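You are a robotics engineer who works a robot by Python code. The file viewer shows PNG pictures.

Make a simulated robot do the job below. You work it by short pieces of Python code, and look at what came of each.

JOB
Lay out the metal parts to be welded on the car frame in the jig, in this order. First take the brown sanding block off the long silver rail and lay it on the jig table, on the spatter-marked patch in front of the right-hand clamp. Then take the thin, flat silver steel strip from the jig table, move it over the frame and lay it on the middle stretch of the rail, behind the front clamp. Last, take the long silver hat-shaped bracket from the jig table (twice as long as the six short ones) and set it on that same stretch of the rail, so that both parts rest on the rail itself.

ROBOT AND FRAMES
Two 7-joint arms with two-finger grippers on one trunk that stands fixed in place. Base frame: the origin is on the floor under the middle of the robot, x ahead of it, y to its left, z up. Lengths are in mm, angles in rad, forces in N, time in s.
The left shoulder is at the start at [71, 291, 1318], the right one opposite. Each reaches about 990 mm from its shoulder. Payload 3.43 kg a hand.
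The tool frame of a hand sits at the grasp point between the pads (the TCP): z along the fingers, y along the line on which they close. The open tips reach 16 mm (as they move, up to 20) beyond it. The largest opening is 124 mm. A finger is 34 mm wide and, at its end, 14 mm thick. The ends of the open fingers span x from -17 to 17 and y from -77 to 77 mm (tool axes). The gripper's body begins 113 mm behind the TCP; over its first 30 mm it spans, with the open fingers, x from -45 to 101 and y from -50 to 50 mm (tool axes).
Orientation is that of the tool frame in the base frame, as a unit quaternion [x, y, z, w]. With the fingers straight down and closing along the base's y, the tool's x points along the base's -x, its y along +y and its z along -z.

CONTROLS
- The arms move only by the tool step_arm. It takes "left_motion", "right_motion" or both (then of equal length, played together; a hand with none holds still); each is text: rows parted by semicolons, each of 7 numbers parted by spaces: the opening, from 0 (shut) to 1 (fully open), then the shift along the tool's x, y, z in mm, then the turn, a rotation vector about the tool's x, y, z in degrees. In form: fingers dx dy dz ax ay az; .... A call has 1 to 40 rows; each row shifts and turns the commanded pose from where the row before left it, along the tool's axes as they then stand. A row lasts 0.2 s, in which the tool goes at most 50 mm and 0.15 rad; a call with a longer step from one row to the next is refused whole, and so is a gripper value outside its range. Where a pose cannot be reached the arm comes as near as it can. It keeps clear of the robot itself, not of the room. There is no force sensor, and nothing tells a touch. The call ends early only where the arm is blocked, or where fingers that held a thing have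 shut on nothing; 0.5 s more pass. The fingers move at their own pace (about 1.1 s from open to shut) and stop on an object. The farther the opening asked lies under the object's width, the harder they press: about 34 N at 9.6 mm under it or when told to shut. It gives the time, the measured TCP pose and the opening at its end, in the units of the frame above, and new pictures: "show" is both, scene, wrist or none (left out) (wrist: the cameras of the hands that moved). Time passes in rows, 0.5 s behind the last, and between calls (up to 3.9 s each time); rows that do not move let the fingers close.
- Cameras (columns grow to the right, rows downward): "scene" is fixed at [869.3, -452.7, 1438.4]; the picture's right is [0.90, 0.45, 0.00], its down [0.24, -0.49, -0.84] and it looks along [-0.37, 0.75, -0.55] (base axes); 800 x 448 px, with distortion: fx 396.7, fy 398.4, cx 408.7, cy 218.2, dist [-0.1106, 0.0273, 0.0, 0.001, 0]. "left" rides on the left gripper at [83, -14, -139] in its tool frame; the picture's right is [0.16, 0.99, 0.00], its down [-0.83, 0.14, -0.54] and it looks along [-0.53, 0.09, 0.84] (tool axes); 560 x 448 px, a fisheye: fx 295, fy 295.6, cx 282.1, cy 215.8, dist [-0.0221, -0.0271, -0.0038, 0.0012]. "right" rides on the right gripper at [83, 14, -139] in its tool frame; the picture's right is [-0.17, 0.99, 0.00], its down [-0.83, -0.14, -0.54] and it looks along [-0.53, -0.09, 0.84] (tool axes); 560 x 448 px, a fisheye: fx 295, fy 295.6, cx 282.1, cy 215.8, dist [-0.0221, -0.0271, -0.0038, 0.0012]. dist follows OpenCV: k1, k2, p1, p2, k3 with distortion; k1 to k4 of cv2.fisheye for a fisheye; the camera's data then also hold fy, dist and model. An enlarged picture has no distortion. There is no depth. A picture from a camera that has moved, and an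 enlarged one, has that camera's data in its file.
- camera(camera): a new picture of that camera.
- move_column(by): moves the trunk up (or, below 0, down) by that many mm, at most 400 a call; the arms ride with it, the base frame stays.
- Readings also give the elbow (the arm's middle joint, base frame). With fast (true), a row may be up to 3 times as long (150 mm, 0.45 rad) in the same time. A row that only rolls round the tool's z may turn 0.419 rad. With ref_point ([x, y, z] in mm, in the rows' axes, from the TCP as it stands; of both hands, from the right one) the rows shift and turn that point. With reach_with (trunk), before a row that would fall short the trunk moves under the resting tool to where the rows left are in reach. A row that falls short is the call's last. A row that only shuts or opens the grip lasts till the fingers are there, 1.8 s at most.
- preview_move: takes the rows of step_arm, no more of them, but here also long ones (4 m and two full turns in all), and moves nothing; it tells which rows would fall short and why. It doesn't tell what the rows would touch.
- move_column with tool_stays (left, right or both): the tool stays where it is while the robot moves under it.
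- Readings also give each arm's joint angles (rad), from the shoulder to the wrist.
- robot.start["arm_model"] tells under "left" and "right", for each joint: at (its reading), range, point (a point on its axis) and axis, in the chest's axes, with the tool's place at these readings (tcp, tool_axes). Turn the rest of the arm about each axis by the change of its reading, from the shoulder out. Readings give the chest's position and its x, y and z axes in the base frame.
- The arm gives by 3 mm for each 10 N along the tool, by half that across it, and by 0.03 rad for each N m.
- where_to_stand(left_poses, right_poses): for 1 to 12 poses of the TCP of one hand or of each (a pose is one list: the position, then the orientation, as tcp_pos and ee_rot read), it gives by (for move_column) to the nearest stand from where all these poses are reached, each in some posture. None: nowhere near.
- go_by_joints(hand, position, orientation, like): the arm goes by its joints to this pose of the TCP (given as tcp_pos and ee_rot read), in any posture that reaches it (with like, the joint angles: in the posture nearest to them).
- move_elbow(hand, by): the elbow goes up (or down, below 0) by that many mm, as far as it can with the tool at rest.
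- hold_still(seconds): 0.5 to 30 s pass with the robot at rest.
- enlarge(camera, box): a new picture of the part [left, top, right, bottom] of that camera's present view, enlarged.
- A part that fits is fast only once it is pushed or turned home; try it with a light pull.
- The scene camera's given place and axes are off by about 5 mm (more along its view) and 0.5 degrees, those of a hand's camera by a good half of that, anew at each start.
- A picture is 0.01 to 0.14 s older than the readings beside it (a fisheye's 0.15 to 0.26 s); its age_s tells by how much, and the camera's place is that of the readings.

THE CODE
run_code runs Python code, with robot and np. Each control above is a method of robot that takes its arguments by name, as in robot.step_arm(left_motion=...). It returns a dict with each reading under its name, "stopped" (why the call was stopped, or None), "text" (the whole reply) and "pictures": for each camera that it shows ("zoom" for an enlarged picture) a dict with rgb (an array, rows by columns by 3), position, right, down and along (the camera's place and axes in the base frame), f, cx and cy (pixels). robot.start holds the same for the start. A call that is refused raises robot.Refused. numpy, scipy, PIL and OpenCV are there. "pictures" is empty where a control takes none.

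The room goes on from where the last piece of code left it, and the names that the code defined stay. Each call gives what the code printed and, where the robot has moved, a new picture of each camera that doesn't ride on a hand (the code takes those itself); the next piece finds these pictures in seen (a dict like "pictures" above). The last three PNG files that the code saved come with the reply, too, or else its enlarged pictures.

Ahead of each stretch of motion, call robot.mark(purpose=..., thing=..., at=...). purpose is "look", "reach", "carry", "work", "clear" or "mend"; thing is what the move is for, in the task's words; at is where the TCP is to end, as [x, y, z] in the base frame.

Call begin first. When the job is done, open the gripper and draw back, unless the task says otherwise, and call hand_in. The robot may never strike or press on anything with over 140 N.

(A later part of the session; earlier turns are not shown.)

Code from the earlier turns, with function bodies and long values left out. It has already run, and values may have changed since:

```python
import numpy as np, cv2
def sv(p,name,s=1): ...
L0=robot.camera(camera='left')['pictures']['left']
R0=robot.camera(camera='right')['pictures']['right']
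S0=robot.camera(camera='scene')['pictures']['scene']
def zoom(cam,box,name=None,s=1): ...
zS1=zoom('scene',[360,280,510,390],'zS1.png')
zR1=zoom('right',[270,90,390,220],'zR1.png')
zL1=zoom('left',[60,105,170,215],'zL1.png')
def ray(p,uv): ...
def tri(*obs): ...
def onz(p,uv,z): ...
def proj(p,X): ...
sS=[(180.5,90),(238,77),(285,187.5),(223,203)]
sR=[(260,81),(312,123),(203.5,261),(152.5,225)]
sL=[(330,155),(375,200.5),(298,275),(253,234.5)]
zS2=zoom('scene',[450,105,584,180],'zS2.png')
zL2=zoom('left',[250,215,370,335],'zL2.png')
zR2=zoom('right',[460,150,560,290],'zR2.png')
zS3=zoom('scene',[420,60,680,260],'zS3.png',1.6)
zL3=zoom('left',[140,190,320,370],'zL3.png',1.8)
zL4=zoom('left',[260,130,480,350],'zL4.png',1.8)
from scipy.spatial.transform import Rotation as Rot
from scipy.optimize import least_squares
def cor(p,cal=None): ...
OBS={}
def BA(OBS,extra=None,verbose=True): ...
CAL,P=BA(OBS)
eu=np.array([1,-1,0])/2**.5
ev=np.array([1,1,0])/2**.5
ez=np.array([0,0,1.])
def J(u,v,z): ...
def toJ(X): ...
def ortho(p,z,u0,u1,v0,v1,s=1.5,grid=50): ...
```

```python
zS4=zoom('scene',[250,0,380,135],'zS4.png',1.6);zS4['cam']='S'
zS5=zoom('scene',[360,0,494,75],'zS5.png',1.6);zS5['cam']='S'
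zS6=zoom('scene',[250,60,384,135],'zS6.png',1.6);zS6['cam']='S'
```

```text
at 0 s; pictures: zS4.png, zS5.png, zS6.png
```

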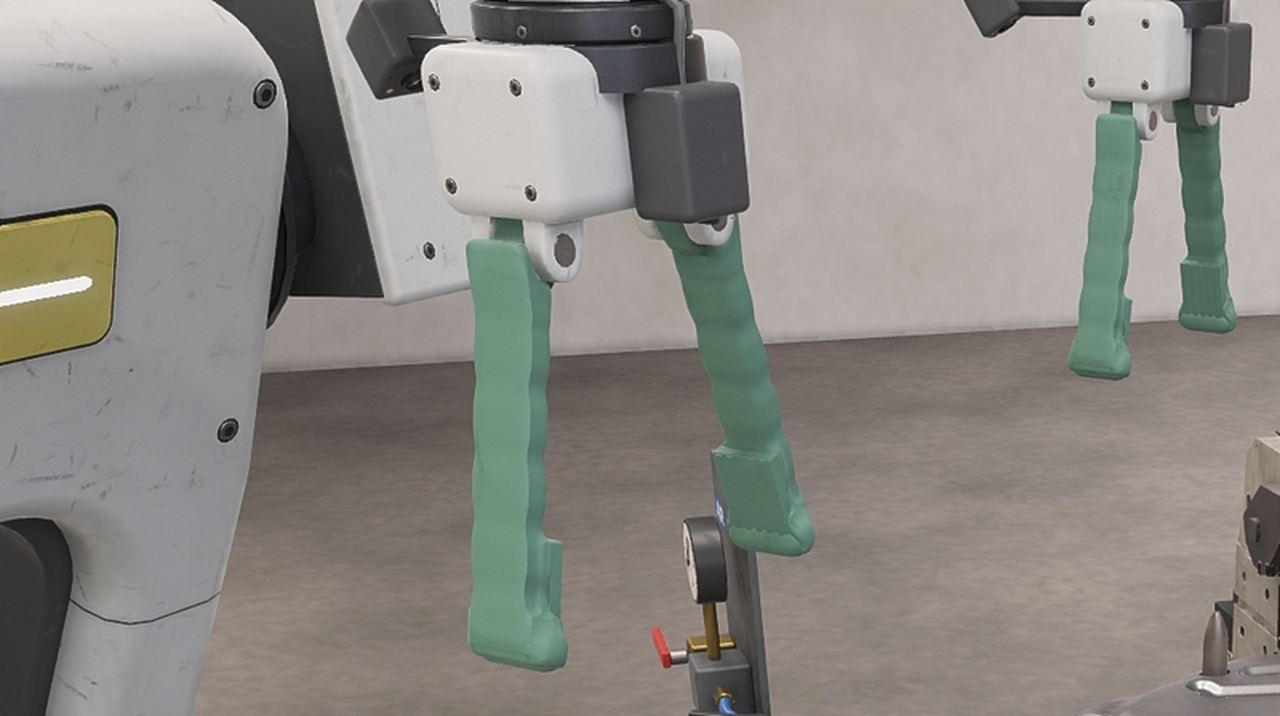

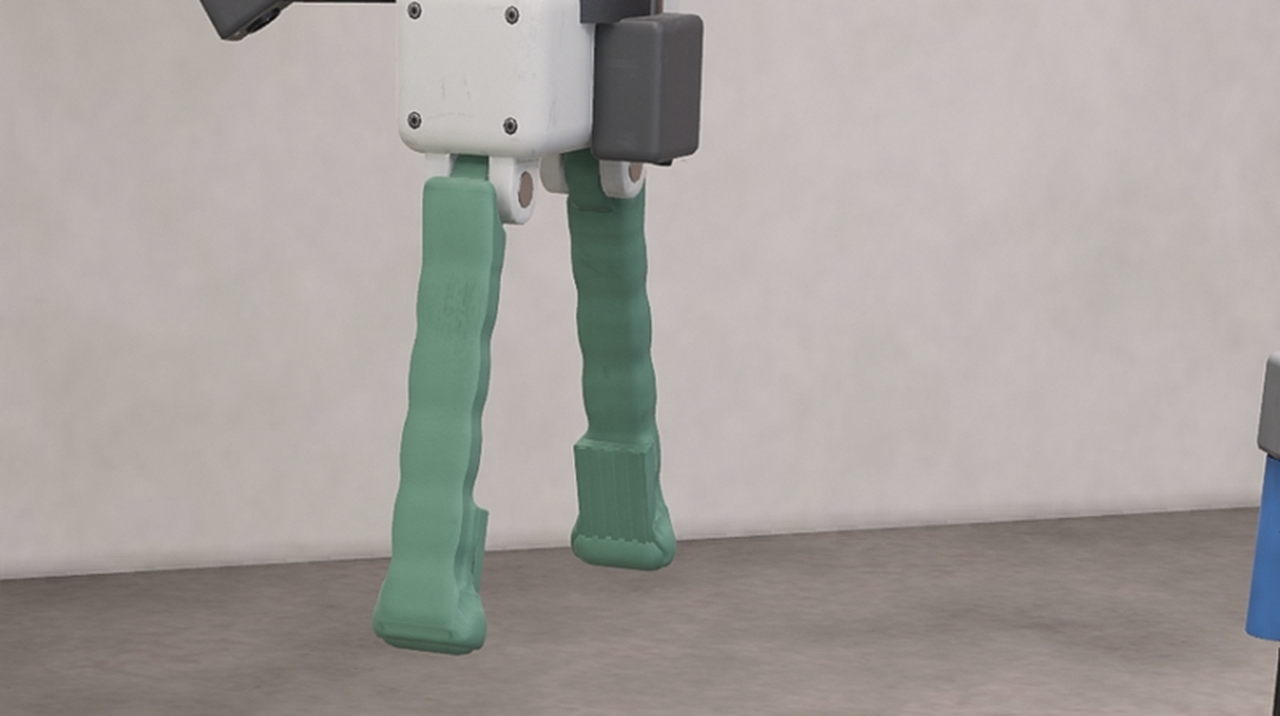

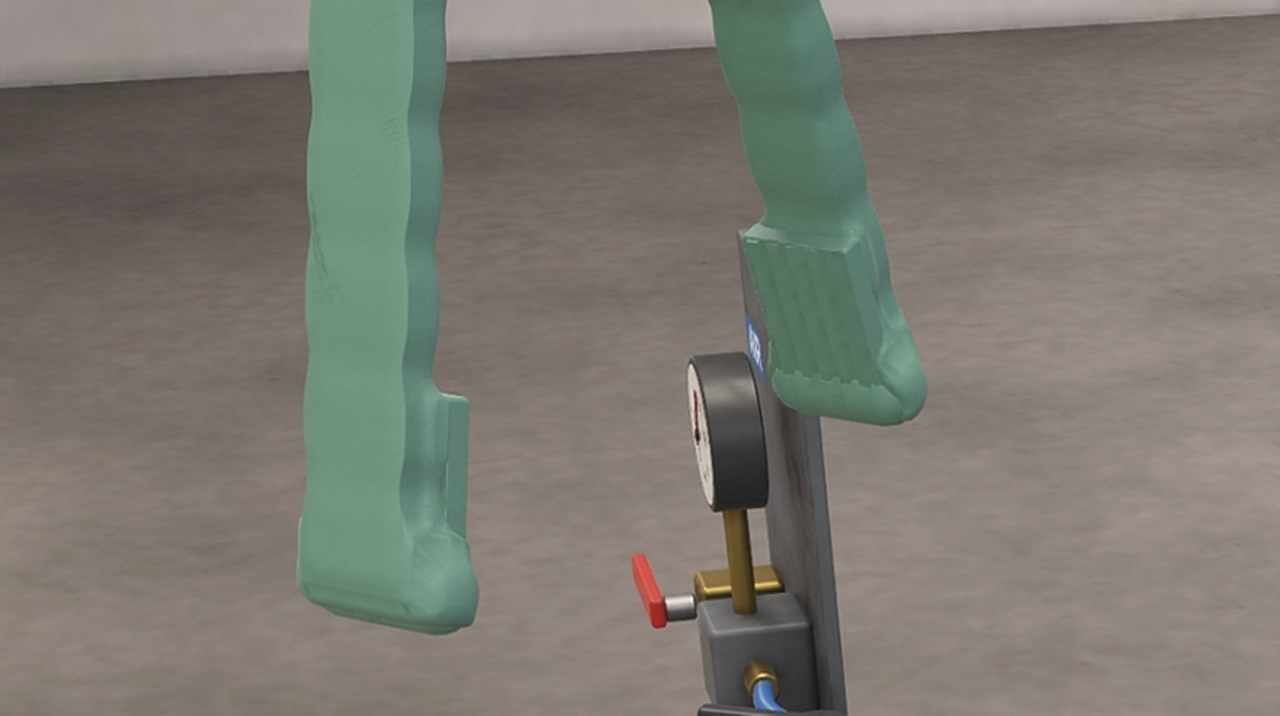

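```python
zL5=zoom('left',[120,145,215,240]);zL5['cam']='L'
zL6=zoom('left',[350,180,445,275]);zL6['cam']='L'
sv(np.hstack([zL5['rgb'],zL6['rgb']]),'tips.png',1.3)
zS7=zoom('scene',[365,295,430,335],'zS7.png',1.5);zS7['cam']='S'
zS8=zoom('scene',[410,320,500,372],'zS8.png',1.5);zS8['cam']='S'
print(zS7['f'],zS8['f'])
RJ=Rot.from_matrix(np.stack([-eu,ev,-ez],1)); qJ=RJ.as_quat(); print(qJ.round(3).tolist())
poses=[J(-20,923,1010),J(382,508,727),J(270,480,720),J(42,885,1003),J(410,580,725),J(152,890,1008),J(100,700,1110)]
r=robot.where_to_stand(left_poses=[list(map(float,p))+list(map(float,qJ)) for p in poses]);print(r['text'])
```

```text
4362.6 3266.4
[0.383, 0.924, 0.0, 0.0]
by: None
at 0 s; pictures: scene, tips.png, zS7.png, zS8.png
```

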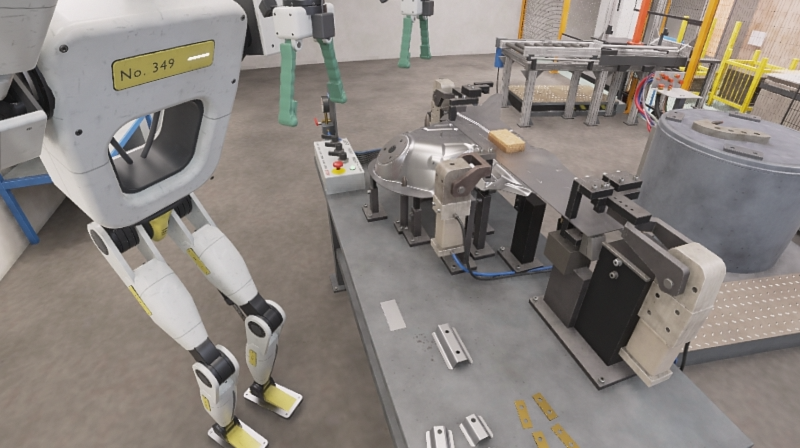

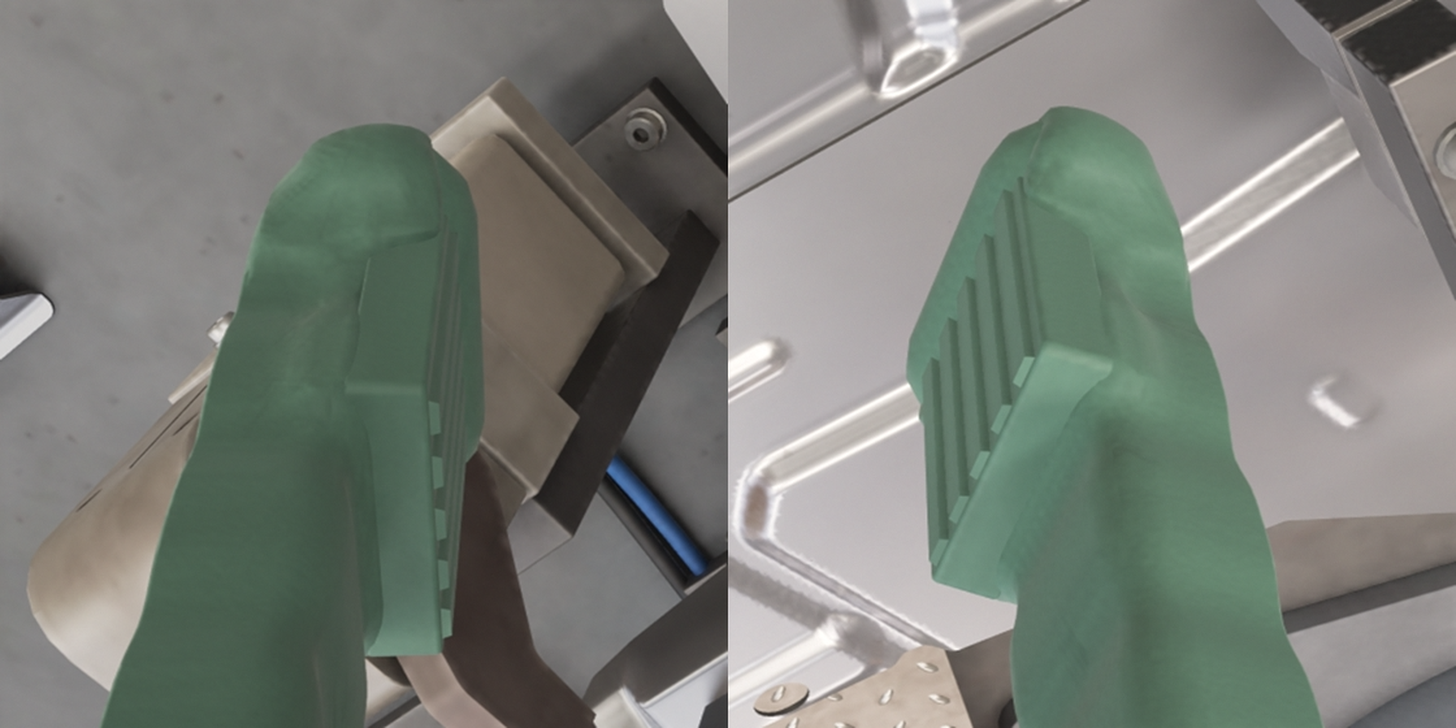

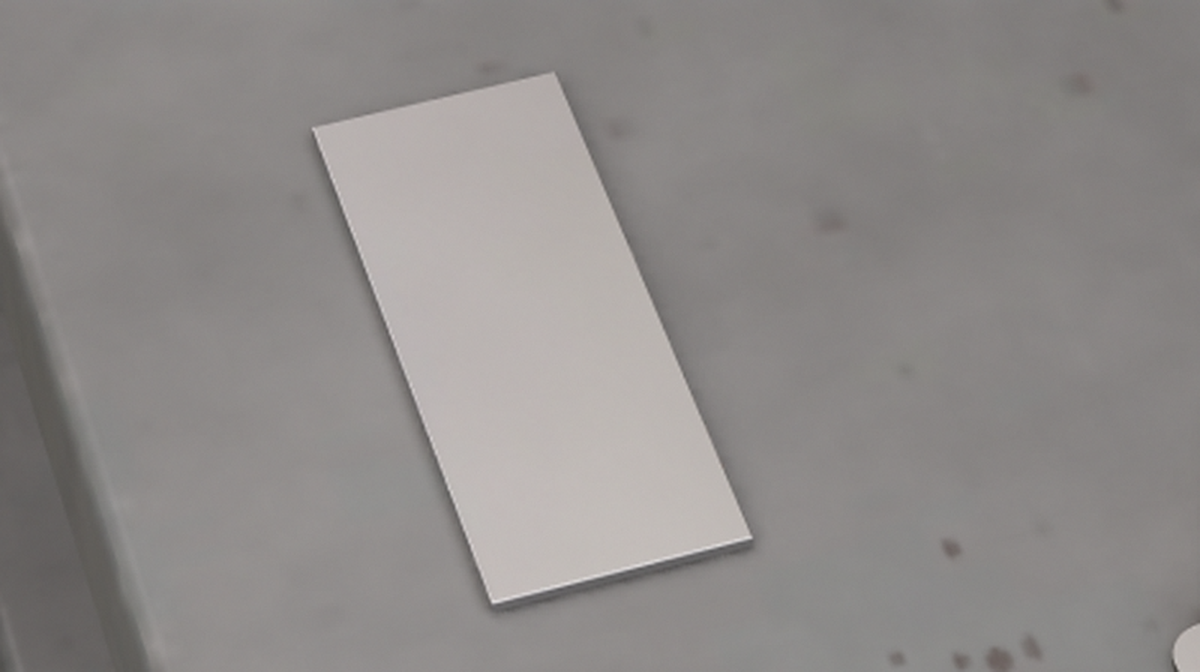

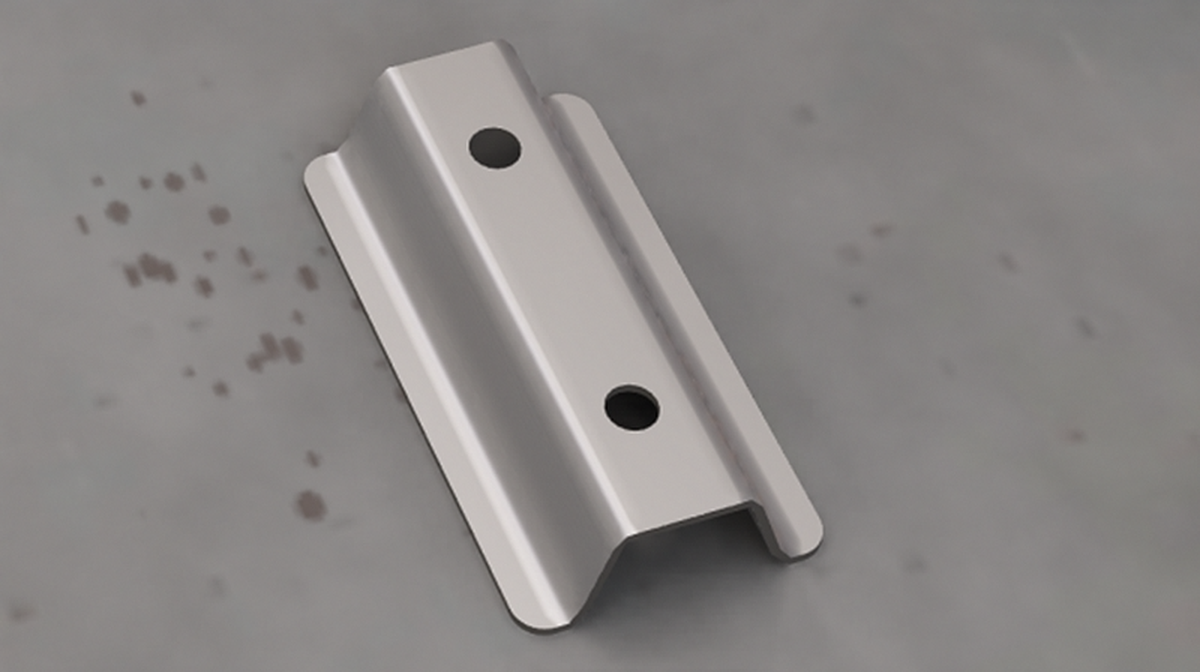

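```python
def pose(p,R=RJ): return list(map(float,p))+list(map(float,R.as_quat()))
names=['block','patch','strip','stripT','brk','brkT','via']
for n,p in zip(names,poses):
    print(n,p,'L',robot.where_to_stand(left_poses=[pose(p)])['text'],'R',robot.where_to_stand(right_poses=[pose(p)])['text'])
st=robot.start
def rowto(p0,R0,p1,R1,g):
    d=R0.inv().apply(np.array(p1)-np.array(p0));a=np.degrees((R0.inv()*R1).as_rotvec())
    return ' '.join('%.3f'%x for x in [g,*d,*a])
p0=np.array(st['left_tcp_pos']);R0_=Rot.from_quat(st['left_ee_rot'])
def prev(wps,p0,R0,hand='left'):
    rows=[]
    for p,R in wps:
        rows.append(rowto(p0,R0,p,R,0.7));p0,R0=p,R
    r=robot.preview_move(**{hand+'_motion':';'.join(rows)});print(r['text']);return r
r=prev([(J(-20,923,1080),RJ),(J(-20,923,1010),RJ)],p0,R0_)
print(r.keys())
```

```text
block [ 638.5  666.8 1010. ] L by: -100.0 R by: None
patch [629.3  89.1 727. ] L by: -200.0 R by: None
strip [530.3 148.5 720. ] L by: 0.0 R by: None
stripT [ 655.5  596.1 1003. ] L by: -100.0 R by: None
brk [700.  120.2 725. ] L by: -300.0 R by: None
brkT [ 736.8  521.8 1008. ] L by: None R by: None
via [ 565.7  424.3 1110. ] L by: 0.0 R by: None
every row is in reach
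dict_keys(['stopped', 'text', 'every row is in reach', 'pictures'])
at 0 s; pictures: scene
```

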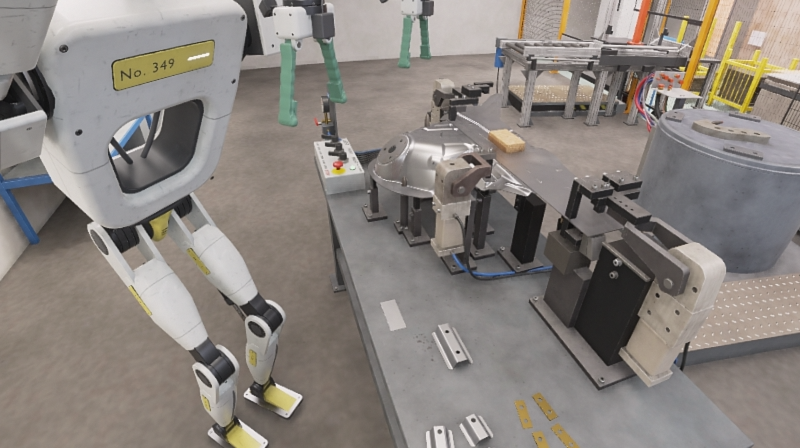

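```python
AM=robot.start['arm_model']
def fk(q,hand='left',chest=None):
    m=AM[hand];R=np.eye(3);t=np.zeros(3);pts=[]
    for i in range(7):
        p=np.array(m['point'][i]);a=np.array(m['axis'][i]);a/=np.linalg.norm(a)
        pts.append(R@p+t)
        Ri=Rot.from_rotvec(a*(q[i]-m['at'][i])).as_matrix()
        t=t+R@(p-Ri@p);R=R@Ri
    tcp=R@np.array(m['tcp'])+t;T=R@np.array(m['tool_axes']).T
    cp,ca=chest or (np.array(st['chest position']),np.array(st['chest axes']))
    return cp+ca.T@tcp,ca.T@T,np.array(pts)@ca+cp
print(fk(st['left_joint angles']))
def ik(p,R,q0,hand='left',chest=None,w=0.3,mar=0.03):
    rg=np.array(AM[hand]['range']);q0=np.array(q0)
    def res(q):
        a,T,_=fk(q,hand,chest)
        return np.concatenate([a-p,300*(Rot.from_matrix(T)*R.inv()).as_rotvec(),w*(q-q0)])
    s=least_squares(res,np.clip(q0,rg[:,0]+mar+1e-3,rg[:,1]-mar-1e-3),bounds=(rg[:,0]+mar,rg[:,1]-mar))
    return s.x,np.linalg.norm(s.fun[:3]),np.degrees(np.linalg.norm(s.fun[3:6])/300)
for dz in (0,-100,-200,-300):
    ch=(np.array(st['chest position'])+[0,0,dz],np.array(st['chest axes']))
    print(dz)
    for n,p in zip(names,poses):
        q,e,a=ik(p,RJ,st['left_joint angles'],chest=ch)
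        print('  ',n,q.round(2).tolist(),round(e,1),round(a,1),fk(q,chest=ch)[2][3])
wps=[(J(-20,923,1080),RJ),(J(-20,923,1010),RJ),(J(-20,900,1100),RJ),(J(250,600,1100),RJ),(J(382,508,800),RJ),(J(382,508,727),RJ),(J(382,508,780),RJ),(J(270,480,720),RJ),(J(270,520,1100),RJ),(J(42,885,1100),RJ),(J(42,885,1003),RJ),(J(42,885,1100),RJ),(J(300,600,1100),RJ),(J(410,580,725),RJ),(J(300,600,1100),RJ),(J(152,890,1100),RJ),(J(152,890,1008),RJ)]
r=prev(wps[:11],p0,R0_)
```

```text
(array([ 374.3,  580.4, 1226.3]), array([[-1., -0.,  0.],
       [-0.,  1., -0.],
       [-0., -0., -1.]]), array([[  70.9,  215.8, 1318.6],
       [  70.9,  290.7, 1318.6],
       [  65.6,  382.5, 1388.4],
       [  85. ,  596.4, 1554.2],
       [ 354.7,  537.1, 1535.8],
       [ 374. ,  580.8, 1471.4],
       [ 374.1,  580.7, 1416.4]]))
0
   block [-0.71, 2.52, 0.07, 0.91, -0.53, 0.94, 1.36] 0.0 0.0 [ 371.9  511.8 1416.5]
   patch [-1.12, 2.54, 0.92, 1.73, -0.59, -0.1, 1.84] 165.6 19.2 [ 401.7  488.9 1299.8]
   strip [-1.12, 2.54, 0.82, 1.83, -0.6, -0.16, 1.9] 113.9 13.5 [ 400.6  490.6 1297.3]
   stripT [-0.72, 2.54, 0.33, 0.99, -0.81, 0.79, 1.28] 0.0 0.0 [ 379.5  501.3 1416.3]
   brk [-1.12, 2.54, 0.93, 1.61, -0.58, -0.05, 1.77] 175.5 20.0 [ 401.8  488.8 1300. ]
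   brkT [-1.01, 2.54, 1.23, 0.7, -1.37, 0.26, 0.9] 25.7 5.3 [ 403.3  485.1 1347.1]
   via [-0.26, 2.54, 0.43, 1.73, -0.92, 0.58, 1.7] 0.0 0.0 [ 304.4  499.  1544.9]
-100
   block [-0.65, 2.54, 0.27, 0.72, -1.1, 1.0, 0.89] 1.8 0.4 [ 370.9  503.  1337. ]
   patch [-1.12, 2.54, 1.13, 1.74, -0.82, -0.08, 1.88] 118.5 17.9 [ 403.6  486.2 1205.4]
   strip [-1.12, 2.54, 1.06, 1.86, -0.89, -0.14, 1.98] 66.6 10.7 [ 403.1  487.  1203.5]
   stripT [-0.74, 2.54, 0.73, 0.68, -1.43, 0.67, 0.77] 0.4 0.1 [ 384.3  492.5 1319.6]
   brk [-1.12, 2.54, 1.13, 1.6, -0.8, -0.04, 1.77] 127.7 18.9 [ 403.6  486.2 1205.4]
   brkT [-0.8, 2.54, 1.08, 0.77, -1.44, 0.38, 0.93] 29.7 6.5 [ 390.8  486.7 1309.9]
   via [-0.17, 2.54, 0.56, 1.62, -1.2, 0.72, 1.54] 0.0 0.0 [ 281.3  495.8 1469.1]
-200
   block [-0.5, 2.54, 0.33, 0.7, -1.36, 0.94, 0.69] 17.3 3.8 [ 349.8  501.4 1282.7]
   patch [-1.12, 2.54, 1.37, 1.75, -1.08, -0.05, 1.92] 91.9 16.7 [ 405.   484.2 1112.7]
   strip [-1.12, 2.54, 1.34, 1.9, -1.21, -0.08, 2.06] 43.1 8.3 [ 404.9  484.3 1112. ]
   stripT [-0.5, 2.54, 0.57, 0.82, -1.44, 0.76, 0.82] 14.1 3.2 [ 350.9  495.7 1288. ]
   brk [-1.12, 2.54, 1.36, 1.6, -1.05, -0.03, 1.77] 100.1 17.9 [ 405.   484.2 1112.5]
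   brkT [-0.58, 2.54, 0.91, 0.87, -1.44, 0.52, 0.98] 41.2 9.5 [ 364.6  489.2 1271.8]
   via [-0.08, 2.54, 0.67, 1.5, -1.44, 0.79, 1.37] 12.1 3.2 [ 257.   493.6 1389.4]
-300
   block [-0.31, 2.54, 0.32, 0.77, -1.44, 0.9, 0.66] 38.3 8.7 [ 313.3  501.6 1232.8]
   patch [-1.07, 2.54, 1.55, 1.77, -1.29, 0.02, 1.96] 84.0 16.6 [ 404.9  483.7 1036. ]
   strip [-1.06, 2.54, 1.55, 1.94, -1.44, 0.05, 2.13] 37.4 7.7 [ 404.6  483.7 1040.9]
   stripT [-0.29, 2.54, 0.49, 0.92, -1.44, 0.8, 0.85] 34.8 8.3 [ 309.7  497.6 1240.6]
   brk [-1.08, 2.54, 1.55, 1.6, -1.26, 0.01, 1.79] 91.1 17.9 [ 405.1  483.7 1032.4]
   brkT [-0.4, 2.54, 0.81, 0.93, -1.44, 0.6, 1.0] 59.1 14.0 [ 331.7  490.9 1221.2]
   via [0.09, 2.54, 0.62, 1.48, -1.44, 0.86, 1.33] 40.5 10.4 [ 209.6  494.5 1315.8]
left hand would fall short: row 4, 5, 6, 7, 8, 9, 10 (row 4: joint 2, 5 at its end (1 is at the shoulder); short by 47.0 mm and 0.0 rad; another posture of the arm reaches the last pose; with reach_with the robot looks for a place from which the rows are in reach)
at 0 s; pictures: scene
```

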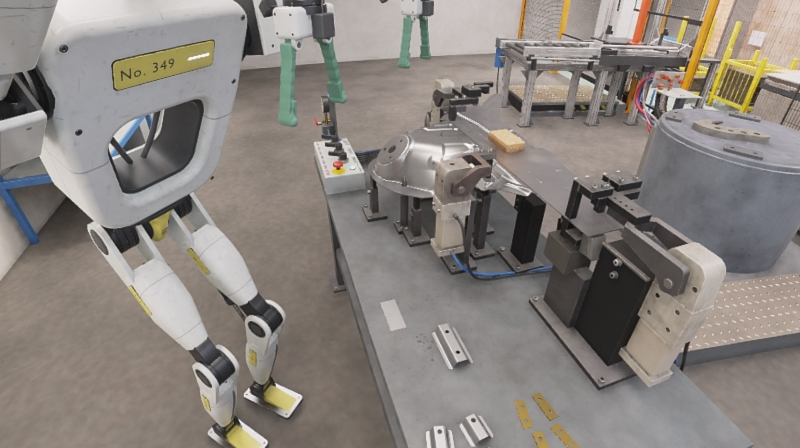

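```python
import time
def _rot(a,t):
    K=np.array([[0,-a[2],a[1]],[a[2],0,-a[0]],[-a[1],a[0],0]]);return np.eye(3)+np.sin(t)*K+(1-np.cos(t))*K@K
_M={h:dict(P=np.array(AM[h]['point']),A=np.array(AM[h]['axis'])/np.linalg.norm(AM[h]['axis'],axis=1)[:,None],at=np.array(AM[h]['at']),rg=np.array(AM[h]['range']),tcp=np.array(AM[h]['tcp']),T=np.array(AM[h]['tool_axes']).T) for h in AM}
CH0=(np.array(robot.start['chest position']),np.array(robot.start['chest axes']))
def fkj(q,hand='left',chest=None):
    m=_M[hand];cp,ca=chest or CH0;R=ca.T.copy();t=cp.copy();pts=[];ax=[]
    for i in range(7):
        p=m['P'][i];pts.append(R@p+t);ax.append(R@m['A'][i])
        Ri=_rot(m['A'][i],q[i]-m['at'][i]);t=t+R@(p-Ri@p);R=R@Ri
    tcp=R@m['tcp']+t;pts=np.array(pts);ax=np.array(ax)
    return tcp,R@m['T'],pts,np.vstack([np.cross(ax,tcp-pts).T,300*ax.T])
def ik(p,R,q0,hand='left',chest=None,w=0.3,mar=0.03):
    rg=_M[hand]['rg'];q0=np.array(q0);Rm=R.as_matrix()
    def res(q):
        a,T,_,_=fkj(q,hand,chest)
        return np.concatenate([a-p,300*cv2.Rodrigues(T@Rm.T)[0].ravel(),w*(q-q0)])
    def jac(q): return np.vstack([fkj(q,hand,chest)[3],w*np.eye(7)])
    s=least_squares(res,np.clip(q0,rg[:,0]+mar+1e-3,rg[:,1]-mar-1e-3),jac,bounds=(rg[:,0]+mar,rg[:,1]-mar),max_nfev=60)
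    return s.x,np.linalg.norm(s.fun[:3]),np.degrees(np.linalg.norm(s.fun[3:6])/300)
rng=np.random.default_rng(0)
def margin(q,hand='left'):
    rg=_M[hand]['rg'];return np.minimum(q-rg[:,0],rg[:,1]-q).min()
def allik(p,R,hand='left',chest=None,n=25):
    rg=_M[hand]['rg'];out={}
    for i in range(n):
        q,e,a=ik(p,R,rng.uniform(rg[:,0],rg[:,1]),hand,chest,w=0.05)
        if e<1 and a<.3:
            k=(bool(q[1]>np.pi/2),int(np.sign(q[2])) if q[1]<np.pi/2 else 0)
            if k not in out or margin(q,hand)>margin(out[k],hand): out[k]=q
    return out
t=time.time()
for dz in (0,-150,-300):
    ch=(CH0[0]+[0,0,dz],CH0[1]);print(dz)
    for n,p in zip(names,poses):
        for k,q in allik(p,RJ,chest=ch).items(): print('  ',n,k,q.round(2).tolist(),round(margin(q),2),fkj(q,chest=ch)[2][3])
print(time.time()-t)
```

```text
0
   block (False, -1) [2.14, 0.61, -2.46, 0.37, -1.33, 0.8, 0.6] 0.1 [ 399.4  493.1 1334. ]
   block (False, 1) [2.2, 0.5, 2.32, 0.55, 1.22, 0.79, 2.8] 0.21 [ 395.7  496.  1356.2]
   block (True, 0) [-0.74, 2.5, 0.2, 0.86, -0.72, 0.91, 1.2] 0.07 [ 372.1  516.4 1404.9]
   patch (False, -1) [1.64, -0.08, -1.85, 0.58, -1.13, -0.01, 1.5] 0.32 [ 422.4  229.1 1171.1]
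   strip (False, -1) [0.68, -0.07, -0.28, 1.45, -0.03, -1.69, -0.46] 0.31 [189.8 253.5 953.2]
   stripT (True, 0) [-0.84, 2.48, 0.69, 0.83, -1.16, 0.63, 0.99] 0.09 [ 380.9  512.  1382.3]
   stripT (False, -1) [2.19, 0.68, -2.14, 0.68, -1.38, 0.44, 0.79] 0.09 [ 385.3  511.9 1355.3]
   stripT (False, 1) [2.21, 0.27, 2.12, 0.77, 1.26, 0.55, 2.85] 0.15 [ 431.2  419.6 1370.1]
   brk (False, -1) [1.38, -0.18, -0.23, 0.3, -0.25, -1.23, -0.27] 0.23 [ 392.   216.1 1117.6]
   brkT (False, 1) [1.57, 0.31, 0.32, 0.7, -0.55, -1.88, -0.67] 0.13 [ 412.1  416.  1188.5]
   brkT (False, -1) [1.56, 0.3, -0.01, 0.72, 0.47, -1.88, -1.51] 0.13 [ 414.4  404.9 1184.3]
   via (False, 1) [2.72, -0.21, 2.34, 1.74, 0.89, 0.59, 2.47] 0.19 [ 375.4  231.4 1548.6]
   via (True, 0) [-0.44, 2.37, 0.8, 1.68, -1.27, 0.44, 1.58] 0.19 [ 311.1  541.8 1487.1]
   via (False, -1) [2.7, 0.77, -2.32, 1.68, -1.28, 0.44, 1.57] 0.18 [ 311.5  543.  1484.8]
-150
   block (False, 1) [2.55, 0.5, 2.51, 0.72, 0.97, 1.18, 2.56] 0.05 [ 366.9  491.4 1314.2]
   block (True, 0) [-0.74, 2.52, -0.44, 0.37, 1.29, 1.37, 2.92] 0.05 [ 363.4  527.4 1255.3]
   patch (False, -1) [1.95, 0.08, -1.87, 1.08, -1.27, 0.08, 1.81] 0.2 [ 455.3  290.2 1131.9]
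   strip (False, -1) [2.07, 0.3, -2.07, 1.67, -1.08, 0.0, 2.14] 0.38 [ 446.8  378.7 1174.3]
   brk (False, -1) [1.23, -0.19, -0.24, 0.99, 0.17, -1.79, -0.66] 0.21 [359.4 212.  924.4]
   brkT (False, -1) [2.09, 0.25, -0.22, 0.07, 0.97, -1.82, -2.01] 0.04 [ 442.5  378.3 1226.2]
   brkT (False, 1) [2.09, 0.42, 0.19, 0.09, -0.98, -1.83, -0.23] 0.05 [ 417.3  452.2 1223.8]
   via (True, 0) [-0.18, 2.53, 0.7, 1.5, -1.44, 0.74, 1.39] 0.03 [ 282.9  493.3 1419.9]
   via (False, 1) [2.78, -0.25, 2.01, 1.5, 1.44, 0.74, 2.8] 0.03 [ 356.1  222.3 1419.8]
-300
   block (True, 0) [-0.54, 2.54, -0.19, 0.31, 0.77, 1.79, 2.5] 0.03 [ 350.   514.8 1163.3]
   patch (False, -1) [2.29, 0.09, -1.99, 1.27, -1.27, 0.38, 1.96] 0.2 [ 445.8  297.  1110.7]
   strip (False, -1) [2.3, 0.37, -1.9, 1.81, -1.29, 0.2, 2.21] 0.17 [ 429.3  400.7 1111.1]
   brk (False, -1) [2.22, -0.02, -2.06, 0.81, -1.35, 0.48, 1.62] 0.12 [ 450.4  255.5 1080.5]
   brkT (False, -1) [2.27, 0.32, -0.08, 0.16, 0.0, -1.98, -1.12] 0.03 [ 416.5  410.6 1142.2]
6.9728169441223145
at 0 s; pictures: none, as the robot has not moved
```

```python
from scipy.optimize import minimize
def best(p,R,q0,hand='left',chest=None):
    rg=_M[hand]['rg'];Rm=R.as_matrix()
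    q,e,a=ik(p,R,q0,hand,chest,mar=0.0)
    def con(x):
        a,T,_,_=fkj(x[:7],hand,chest);return np.concatenate([a-p,300*cv2.Rodrigues(T@Rm.T)[0].ravel()])/300
    def cj(x): return np.hstack([fkj(x[:7],hand,chest)[3]/300,np.zeros((6,1))])
    wt=np.array([1,1,1,2,1,1,1.])
    s=minimize(lambda x:-x[7],np.append(q,0),jac=lambda x:-np.eye(8)[7],method='SLSQP',constraints=[dict(type='eq',fun=con,jac=cj),dict(type='ineq',fun=lambda x:np.concatenate([x[:7]-rg[:,0]-wt*x[7],rg[:,1]-x[:7]-x[7]]))],options=dict(maxiter=60))
    return s.x[:7],s.x[7],np.abs(con(s.x)).max()*300
def lean(d): return RJ*Rot.from_rotvec([0,-np.radians(d),0])
print(lean(15).apply([0,0,1])@eu)
qB=[2.2,0.4,-2.1,0.9,-1.2,0.4,1.2]
for dz in (0,-60,-120):
    ch=(CH0[0]+[0,0,dz],CH0[1]);print(dz)
    for n,p,R in [('blockUp',J(-20,923,1110),RJ),('block',J(-20,923,1008),RJ),('patch',J(382,508,727),RJ),('strip',J(270,480,720),RJ),('via',J(230,560,1100),RJ),('stripT',J(42,885,1003),RJ),('T100',J(100,875,1003),RJ),('T150',J(150,875,1003),RJ),('brk',J(410,580,727),RJ),('brk12',J(410,580,727),lean(12)),('brk20',J(410,580,727),lean(20)),('brkT12',J(152,888,1008),lean(12)),('brkT20',J(152,888,1008),lean(20)),('brkT20b',J(150,925,1008),lean(20))]:
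        q,m,e=best(p,R,qB,chest=ch);print('  ',n,q.round(2).tolist(),round(m,2),round(e,1),fkj(q,chest=ch)[2][3])
```

```text
0.25881904510252074
0
   blockUp [2.36, 0.56, -2.82, 0.47, -1.31, 1.07, 0.66] -0.25 0.0 [ 394.3  485.2 1400.2]
   block [2.14, 0.61, -2.46, 0.38, -1.32, 0.79, 0.61] 0.11 0.0 [ 398.5  494.4 1334.3]
   patch [1.7, -0.09, -2.06, 0.66, -1.04, 0.14, 1.65] 0.31 0.0 [ 428.   228.3 1185.6]
   strip [1.75, 0.24, -2.07, 1.34, -0.97, -0.14, 1.92] 0.5 0.0 [ 433.9  353.6 1203. ]
   via [2.63, 0.45, -2.2, 1.8, -1.13, 0.46, 2.06] 0.34 0.0 [ 374.1  436.2 1508.4]
   stripT [2.26, 0.67, -2.34, 0.78, -1.25, 0.57, 0.91] 0.22 0.0 [ 382.1  512.8 1372.5]
   T100 [2.21, 0.53, -2.35, 0.66, -1.25, 0.64, 0.95] 0.21 0.0 [ 411.7  467.  1362.3]
   T150 [2.14, 0.34, -2.6, 0.42, -1.16, 0.94, 1.01] -0.04 0.0 [ 440.3  402.  1334.5]
   brk [1.63, -0.26, -3.03, 0.23, -0.34, 0.93, 2.28] -0.46 0.0 [ 402.5  188.8 1149.2]
   brk12 [1.74, 0.01, -2.24, 0.69, -0.69, 0.27, 1.72] 0.33 0.0 [ 436.1  270.4 1194.9]
   brk20 [1.73, 0.16, -2.13, 0.9, -0.57, 0.09, 1.69] 0.43 0.0 [ 434.6  326.6 1194.1]
   brkT12 [2.19, 0.56, -2.27, 0.63, -1.1, 0.7, 1.0] 0.3 0.0 [ 408.4  474.6 1355.6]
   brkT20 [2.21, 0.72, -2.17, 0.82, -0.97, 0.62, 1.07] 0.39 0.0 [ 375.7  524.3 1358.8]
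   brkT20b [2.12, 0.55, -2.37, 0.43, -0.9, 0.93, 1.03] 0.2 0.0 [ 411.8  471.6 1329.9]
-60
   blockUp [2.49, 0.51, -3.07, 0.56, -1.15, 1.26, 0.8] -0.51 0.0 [ 385.7  475.8 1384. ]
   block [2.27, 0.59, -2.64, 0.43, -1.34, 0.92, 0.63] -0.08 0.0 [ 395.8  491.9 1314.2]
   patch [1.84, -0.01, -2.06, 0.91, -1.07, 0.14, 1.79] 0.39 0.0 [ 446.9  259.2 1176.8]
   strip [1.89, 0.26, -2.1, 1.5, -1.0, -0.08, 2.03] 0.46 0.0 [ 444.7  364.  1195.4]
   via [2.72, 0.45, -2.16, 1.75, -1.22, 0.57, 2.01] 0.25 0.0 [ 356.2  433.8 1476. ]
   stripT [2.37, 0.64, -2.42, 0.77, -1.32, 0.65, 0.87] 0.14 0.0 [ 380.3  504.2 1346.7]
   T100 [2.31, 0.5, -2.43, 0.63, -1.33, 0.73, 0.89] 0.13 0.0 [ 410.9  457.1 1334.8]
   T150 [2.24, 0.32, -2.71, 0.46, -1.19, 1.04, 1.01] -0.15 0.0 [ 437.6  399.  1312.4]
   brk [1.77, -0.23, -2.51, 0.33, -0.92, 0.68, 1.7] 0.06 0.0 [ 423.4  184.3 1142.4]
   brk12 [1.86, 0.11, -2.13, 0.91, -0.8, 0.18, 1.73] 0.44 0.0 [ 448.7  304.3 1180.2]
   brk20 [1.83, 0.25, -2.04, 1.08, -0.68, 0.02, 1.7] 0.52 0.0 [ 441.5  356.5 1172.3]
   brkT12 [2.27, 0.53, -2.31, 0.57, -1.21, 0.77, 0.93] 0.25 0.0 [ 409.9  463.2 1325. ]
   brkT20 [2.31, 0.7, -2.19, 0.8, -1.09, 0.66, 1.03] 0.38 0.0 [ 373.6  519.5 1330.2]
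   brkT20b [2.2, 0.51, -2.44, 0.38, -1.01, 1.03, 0.97] 0.12 0.0 [ 415.2  461.  1297.9]
-120
   blockUp [2.59, 0.46, -3.29, 0.6, -0.92, 1.43, 0.98] -0.72 0.0 [ 376.5  464.2 1358.6]
   block [2.41, 0.55, -2.9, 0.51, -1.26, 1.12, 0.7] -0.33 0.0 [ 391.   483.7 1295.5]
   patch [2.01, 0.02, -2.14, 1.1, -1.04, 0.24, 1.93] 0.42 0.0 [ 455.9  271.5 1176.7]
   strip [2.04, 0.28, -2.12, 1.63, -1.02, -0.01, 2.13] 0.44 0.0 [ 448.6  370.4 1188.8]
   via [2.81, 0.42, -2.14, 1.68, -1.31, 0.68, 1.93] 0.16 0.0 [ 338.2  424.  1443.3]
   stripT [2.44, 0.57, -2.52, 0.66, -1.42, 0.77, 0.76] 0.04 0.0 [ 386.1  482.7 1312.1]
   T100 [2.36, 0.41, -2.62, 0.49, -1.43, 0.94, 0.77] -0.05 0.0 [ 419.4  427.9 1292.7]
   T150 [2.32, 0.28, -2.9, 0.45, -1.17, 1.23, 1.02] -0.33 0.0 [ 435.4  388.3 1280.7]
   brk [1.94, -0.11, -2.28, 0.61, -1.05, 0.5, 1.67] 0.29 0.0 [ 447.5  222.9 1146.7]
   brk12 [1.96, 0.17, -2.06, 1.05, -0.89, 0.15, 1.76] 0.51 0.0 [ 453.4  326.6 1160. ]
   brk20 [1.92, 0.3, -1.98, 1.21, -0.78, 0.0, 1.74] 0.59 0.0 [ 443.9  377.  1148.4]
   brkT12 [2.34, 0.44, -2.49, 0.46, -1.28, 0.97, 0.87] 0.07 0.0 [ 416.4  437.7 1288.6]
   brkT20 [2.41, 0.65, -2.27, 0.75, -1.17, 0.76, 0.99] 0.3 0.0 [ 375.   504.8 1302.6]
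   brkT20b [2.31, 0.49, -2.59, 0.41, -0.98, 1.15, 1.04] -0.03 0.0 [ 410.8  457.9 1273.8]
at 0 s; pictures: none, as the robot has not moved
```

```python
def ori(du=0,dv=0,yaw=0):
    # lean the fingers toward +u by du and toward +v by dv (deg), yaw about the vertical
    return Rot.from_rotvec(ez*np.radians(yaw))*Rot.from_rotvec(eu*np.radians(dv))*lean(du)
print(toJ(ori(0,10).apply([0,0,100])))
qs=np.array(st['left_joint angles'])
for pj,R in [((-25,895,1100),ori(0,8)),((-30,880,1120),ori(0,10)),((-22,910,1085),ori(0,8))]:
    p=J(*pj);q,m,e=best(p,R,qB);print(pj,q.round(2).tolist(),m,e)
    for s in np.linspace(0,1,9):
        a,T,pts,_=fkj(qs+(q-qs)*s)
        d=(p-p0)/np.linalg.norm(p-p0)
        print('   ',round(s,2),toJ(a),round(np.linalg.norm(np.cross(a-p0,d))),toJ(T[:,2]*10),pts[3])
zL7=zoom('left',[410,60,560,280],'zL7.png',1.8);zL7['cam']='L'
zS9=zoom('scene',[410,70,510,130],'zS9.png',1.5);zS9['cam']='S'
```

```text
[  0.   17.4 -98.5]
(-25, 895, 1100) [2.59, 0.88, -2.41, 1.11, -1.31, 0.37, 0.94] 0.1605988705849502 5.056303962192032e-07
    0.0 [-145.7  675.1 1226.3] 1 [  0.   0. -10.] [  85.   596.4 1554.2]
    0.12 [-189.5  698.1 1181.8] 63 [ 1.8 -0.5 -9.8] [  43.8  635.6 1490.1]
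    0.25 [-197.5  710.2 1116.6] 113 [ 3.3 -1.1 -9.4] [  35.8  662.  1418.5]
    0.38 [-169.7  716.3 1050. ] 151 [ 4.2 -1.8 -8.9] [  60.3  675.  1354.8]
    0.5 [-119.5  721.8  997.8] 180 [ 4.4 -2.5 -8.6] [ 110.   674.8 1312.5]
    0.62 [-66.4 734.6 969.2] 193 [ 3.9 -2.8 -8.8] [ 172.9  662.7 1300.2]
    0.75 [-27.  765.1 969.7] 179 [ 2.8 -2.4 -9.3] [ 234.7  640.3 1320.5]
    0.88 [ -11.4  820.5 1008.6] 118 [ 1.5 -1.  -9.8] [ 282.1  609.8 1370.1]
    1.0 [ -25.  895. 1100.] 0 [ 0.   1.4 -9.9] [ 304.4  573.  1440.6]
(-30, 880, 1120) [2.69, 0.92, -2.42, 1.25, -1.32, 0.31, 1.01] 0.14253815552408655 2.6155912564718165e-06
    0.0 [-145.7  675.1 1226.3] 1 [  0.   0. -10.] [  85.   596.4 1554.2]
    0.12 [-190.2  695.6 1183.8] 62 [ 1.7 -0.4 -9.8] [  41.   634.6 1491.6]
    0.25 [-197.1  705.7 1121.4] 111 [ 3.1 -0.9 -9.4] [  30.8  660.8 1421. ]
    0.38 [-167.6  711.  1058.9] 148 [ 4.  -1.6 -9. ] [  53.7  674.4 1358.5]
    0.5 [-116.   716.4 1011.9] 174 [ 4.2 -2.3 -8.8] [ 102.   675.6 1317.8]
    0.62 [-62.2 728.9 988.3] 186 [ 3.8 -2.5 -8.9] [ 163.   665.5 1307.8]
    0.75 [-23.3 758.1 992.6] 171 [ 2.8 -2.  -9.4] [ 221.9  645.9 1330.8]
    0.88 [ -10.2  810.4 1032.4] 113 [ 1.5 -0.6 -9.9] [ 264.6  618.5 1382.7]
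    1.0 [ -30.  880. 1120.] 0 [ 0.   1.7 -9.8] [ 280.5  585.2 1454.5]
(-22, 910, 1085) [2.52, 0.85, -2.38, 1.01, -1.29, 0.39, 0.9] 0.181022899303263 1.6776050415501231e-07
    0.0 [-145.7  675.1 1226.3] 1 [  0.   0. -10.] [  85.   596.4 1554.2]
    0.12 [-189.1  700.8 1180.7] 63 [ 1.9 -0.5 -9.8] [  45.8  636.2 1489.3]
    0.25 [-198.4  715.1 1113.5] 114 [ 3.3 -1.1 -9.4] [  39.1  662.7 1417.1]
    0.38 [-172.5  722.5 1043.6] 154 [ 4.2 -1.8 -8.9] [  64.4  675.3 1352.5]
    0.5 [-124.   728.8  987.3] 184 [ 4.4 -2.5 -8.6] [ 114.7  674.2 1308.7]
    0.62 [-71.7 742.2 954.6] 199 [ 3.9 -2.9 -8.7] [ 178.5  660.7 1294.3]
    0.75 [-31.8 774.1 952.3] 184 [ 2.9 -2.5 -9.3] [ 242.3  636.7 1312. ]
    0.88 [-13.7 832.1 990.6] 122 [ 1.5 -1.  -9.8] [ 292.8  604.1 1359. ]
    1.0 [ -22.  910. 1085.] 0 [ 0.   1.4 -9.9] [ 319.9  564.9 1427.7]
at 0 s; pictures: zL7.png, zS9.png
```

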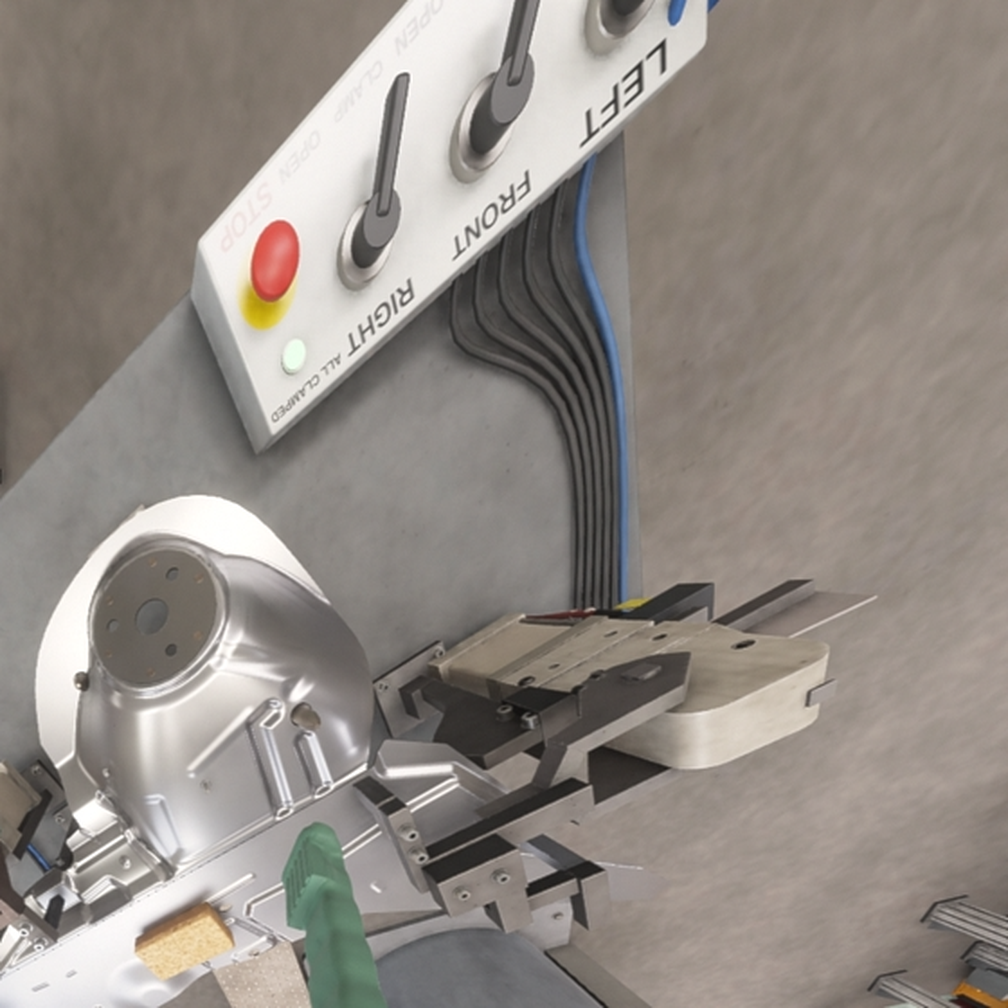

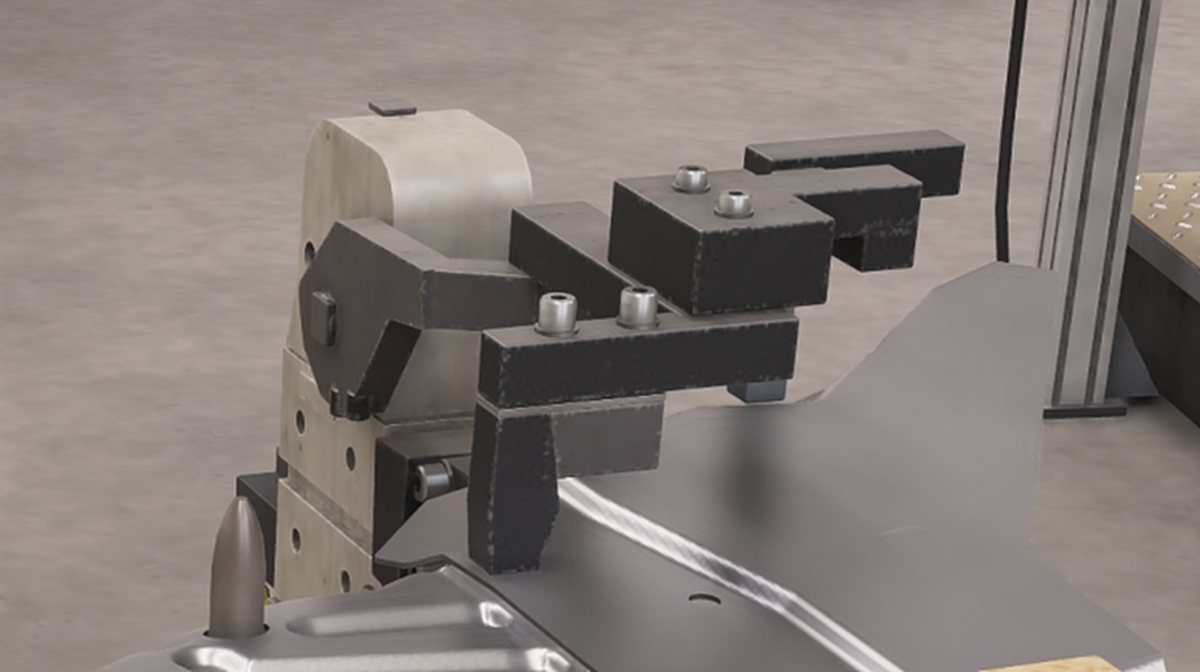

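```python
OBS['lb1']=[(zS9,(558/1.5,296/1.5)),(zL4,(750/1.8,316/1.8))]
OBS['lb2']=[(zS9,(639/1.5,290/1.5)),(zL4,(772/1.8,372/1.8))]
OBS['lb3']=[(zS9,(735/1.5,193/1.5)),(zL4,(881/1.8,467/1.8))]
OBS['lb4']=[(zS9,(691/1.5,168/1.5)),(zL4,(980/1.8,423/1.8))]
OBS['pin']=[(zS9,(240/1.5,496/1.5)),(zL4,(509/1.8,40/1.8))]
OBS['domehole']=[(zS3,(76/1.6,335/1.6)),(zL7,(151/1.8,615/1.8))]
OBS['clamphole']=[(zS2,(12,356)),(zR2,(92,202))]
CAL,P=BA(OBS,verbose=False)
for n in P: print(n,toJ(P[n]),[round(float(np.linalg.norm(proj(cor(p),P[n])[0]-uv)),1) for p,uv in OBS[n]])
zR3=zoom('right',[390,100,540,250]);zR3['cam']='R'
zR4=zoom('right',[320,220,490,390],'zR4.png',1.8);zR4['cam']='R'
zS10=zoom('scene',[510,160,740,400],'zS10.png',1.6);zS10['cam']='S'
sv(np.hstack([ortho(zR3,P['clamphole'][2],0,260,560,860,2,20),ortho(zS3,P['clamphole'][2],0,260,560,860,2,20)]),'o1.png')
```

```text
strip0 [220.  460.2 702.6] [0.1, 0.1, 0.0]
strip1 [220.1 499.4 702.7] [0.2, 0.4, 0.4]
strip2 [319.1 499.7 702.4] [0.4, 0.1, 0.4]
strip3 [319.3 460.5 702.6] [0.3, 0.3, 0.3]
hole0 [378.4 580.1 722.6] [0.1, 0.2, 0.2]
hole1 [439.8 580.4 722.4] [0.2, 0.3, 0.3]
spot [426.7 525.1 701.3] [0.0, 0.2, 0.3]
bnr [ 32.3 893.5 983. ] [0.8, 0.7, 1.3]
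bnl [-73.5 892.9 985.2] [0.7, 0.4, 0.3]
bolt1 [  95.9  775.6 1037.7] [0.3, 0.4, 0.4]
bolt2 [  98.   801.3 1038. ] [0.8, 1.2, 0.3]
rhole [-81.1 999.8 988.1] [0.3, 0.2]
dot [109.8 959.9 984.4] [0.3, 0.3]
lb1 [-278.1  871.9 1066.3] [0.0, 0.0]
lb2 [-278.   899.5 1065.9] [0.2, 0.2]
lb3 [-290.6  936.5 1089.9] [0.1, 0.1]
lb4 [-321.3  935.9 1090.1] [0.3, 0.4]
pin [-256.5  759.4 1020.4] [0.2, 0.3]
domehole [-188.2  616.2  940.6] [0.6, 0.5]
clamphole [ 133.5  676.7 1025.1] [0.2, 0.3]
at 0 s; pictures: zR4.png, zS10.png, o1.png
```

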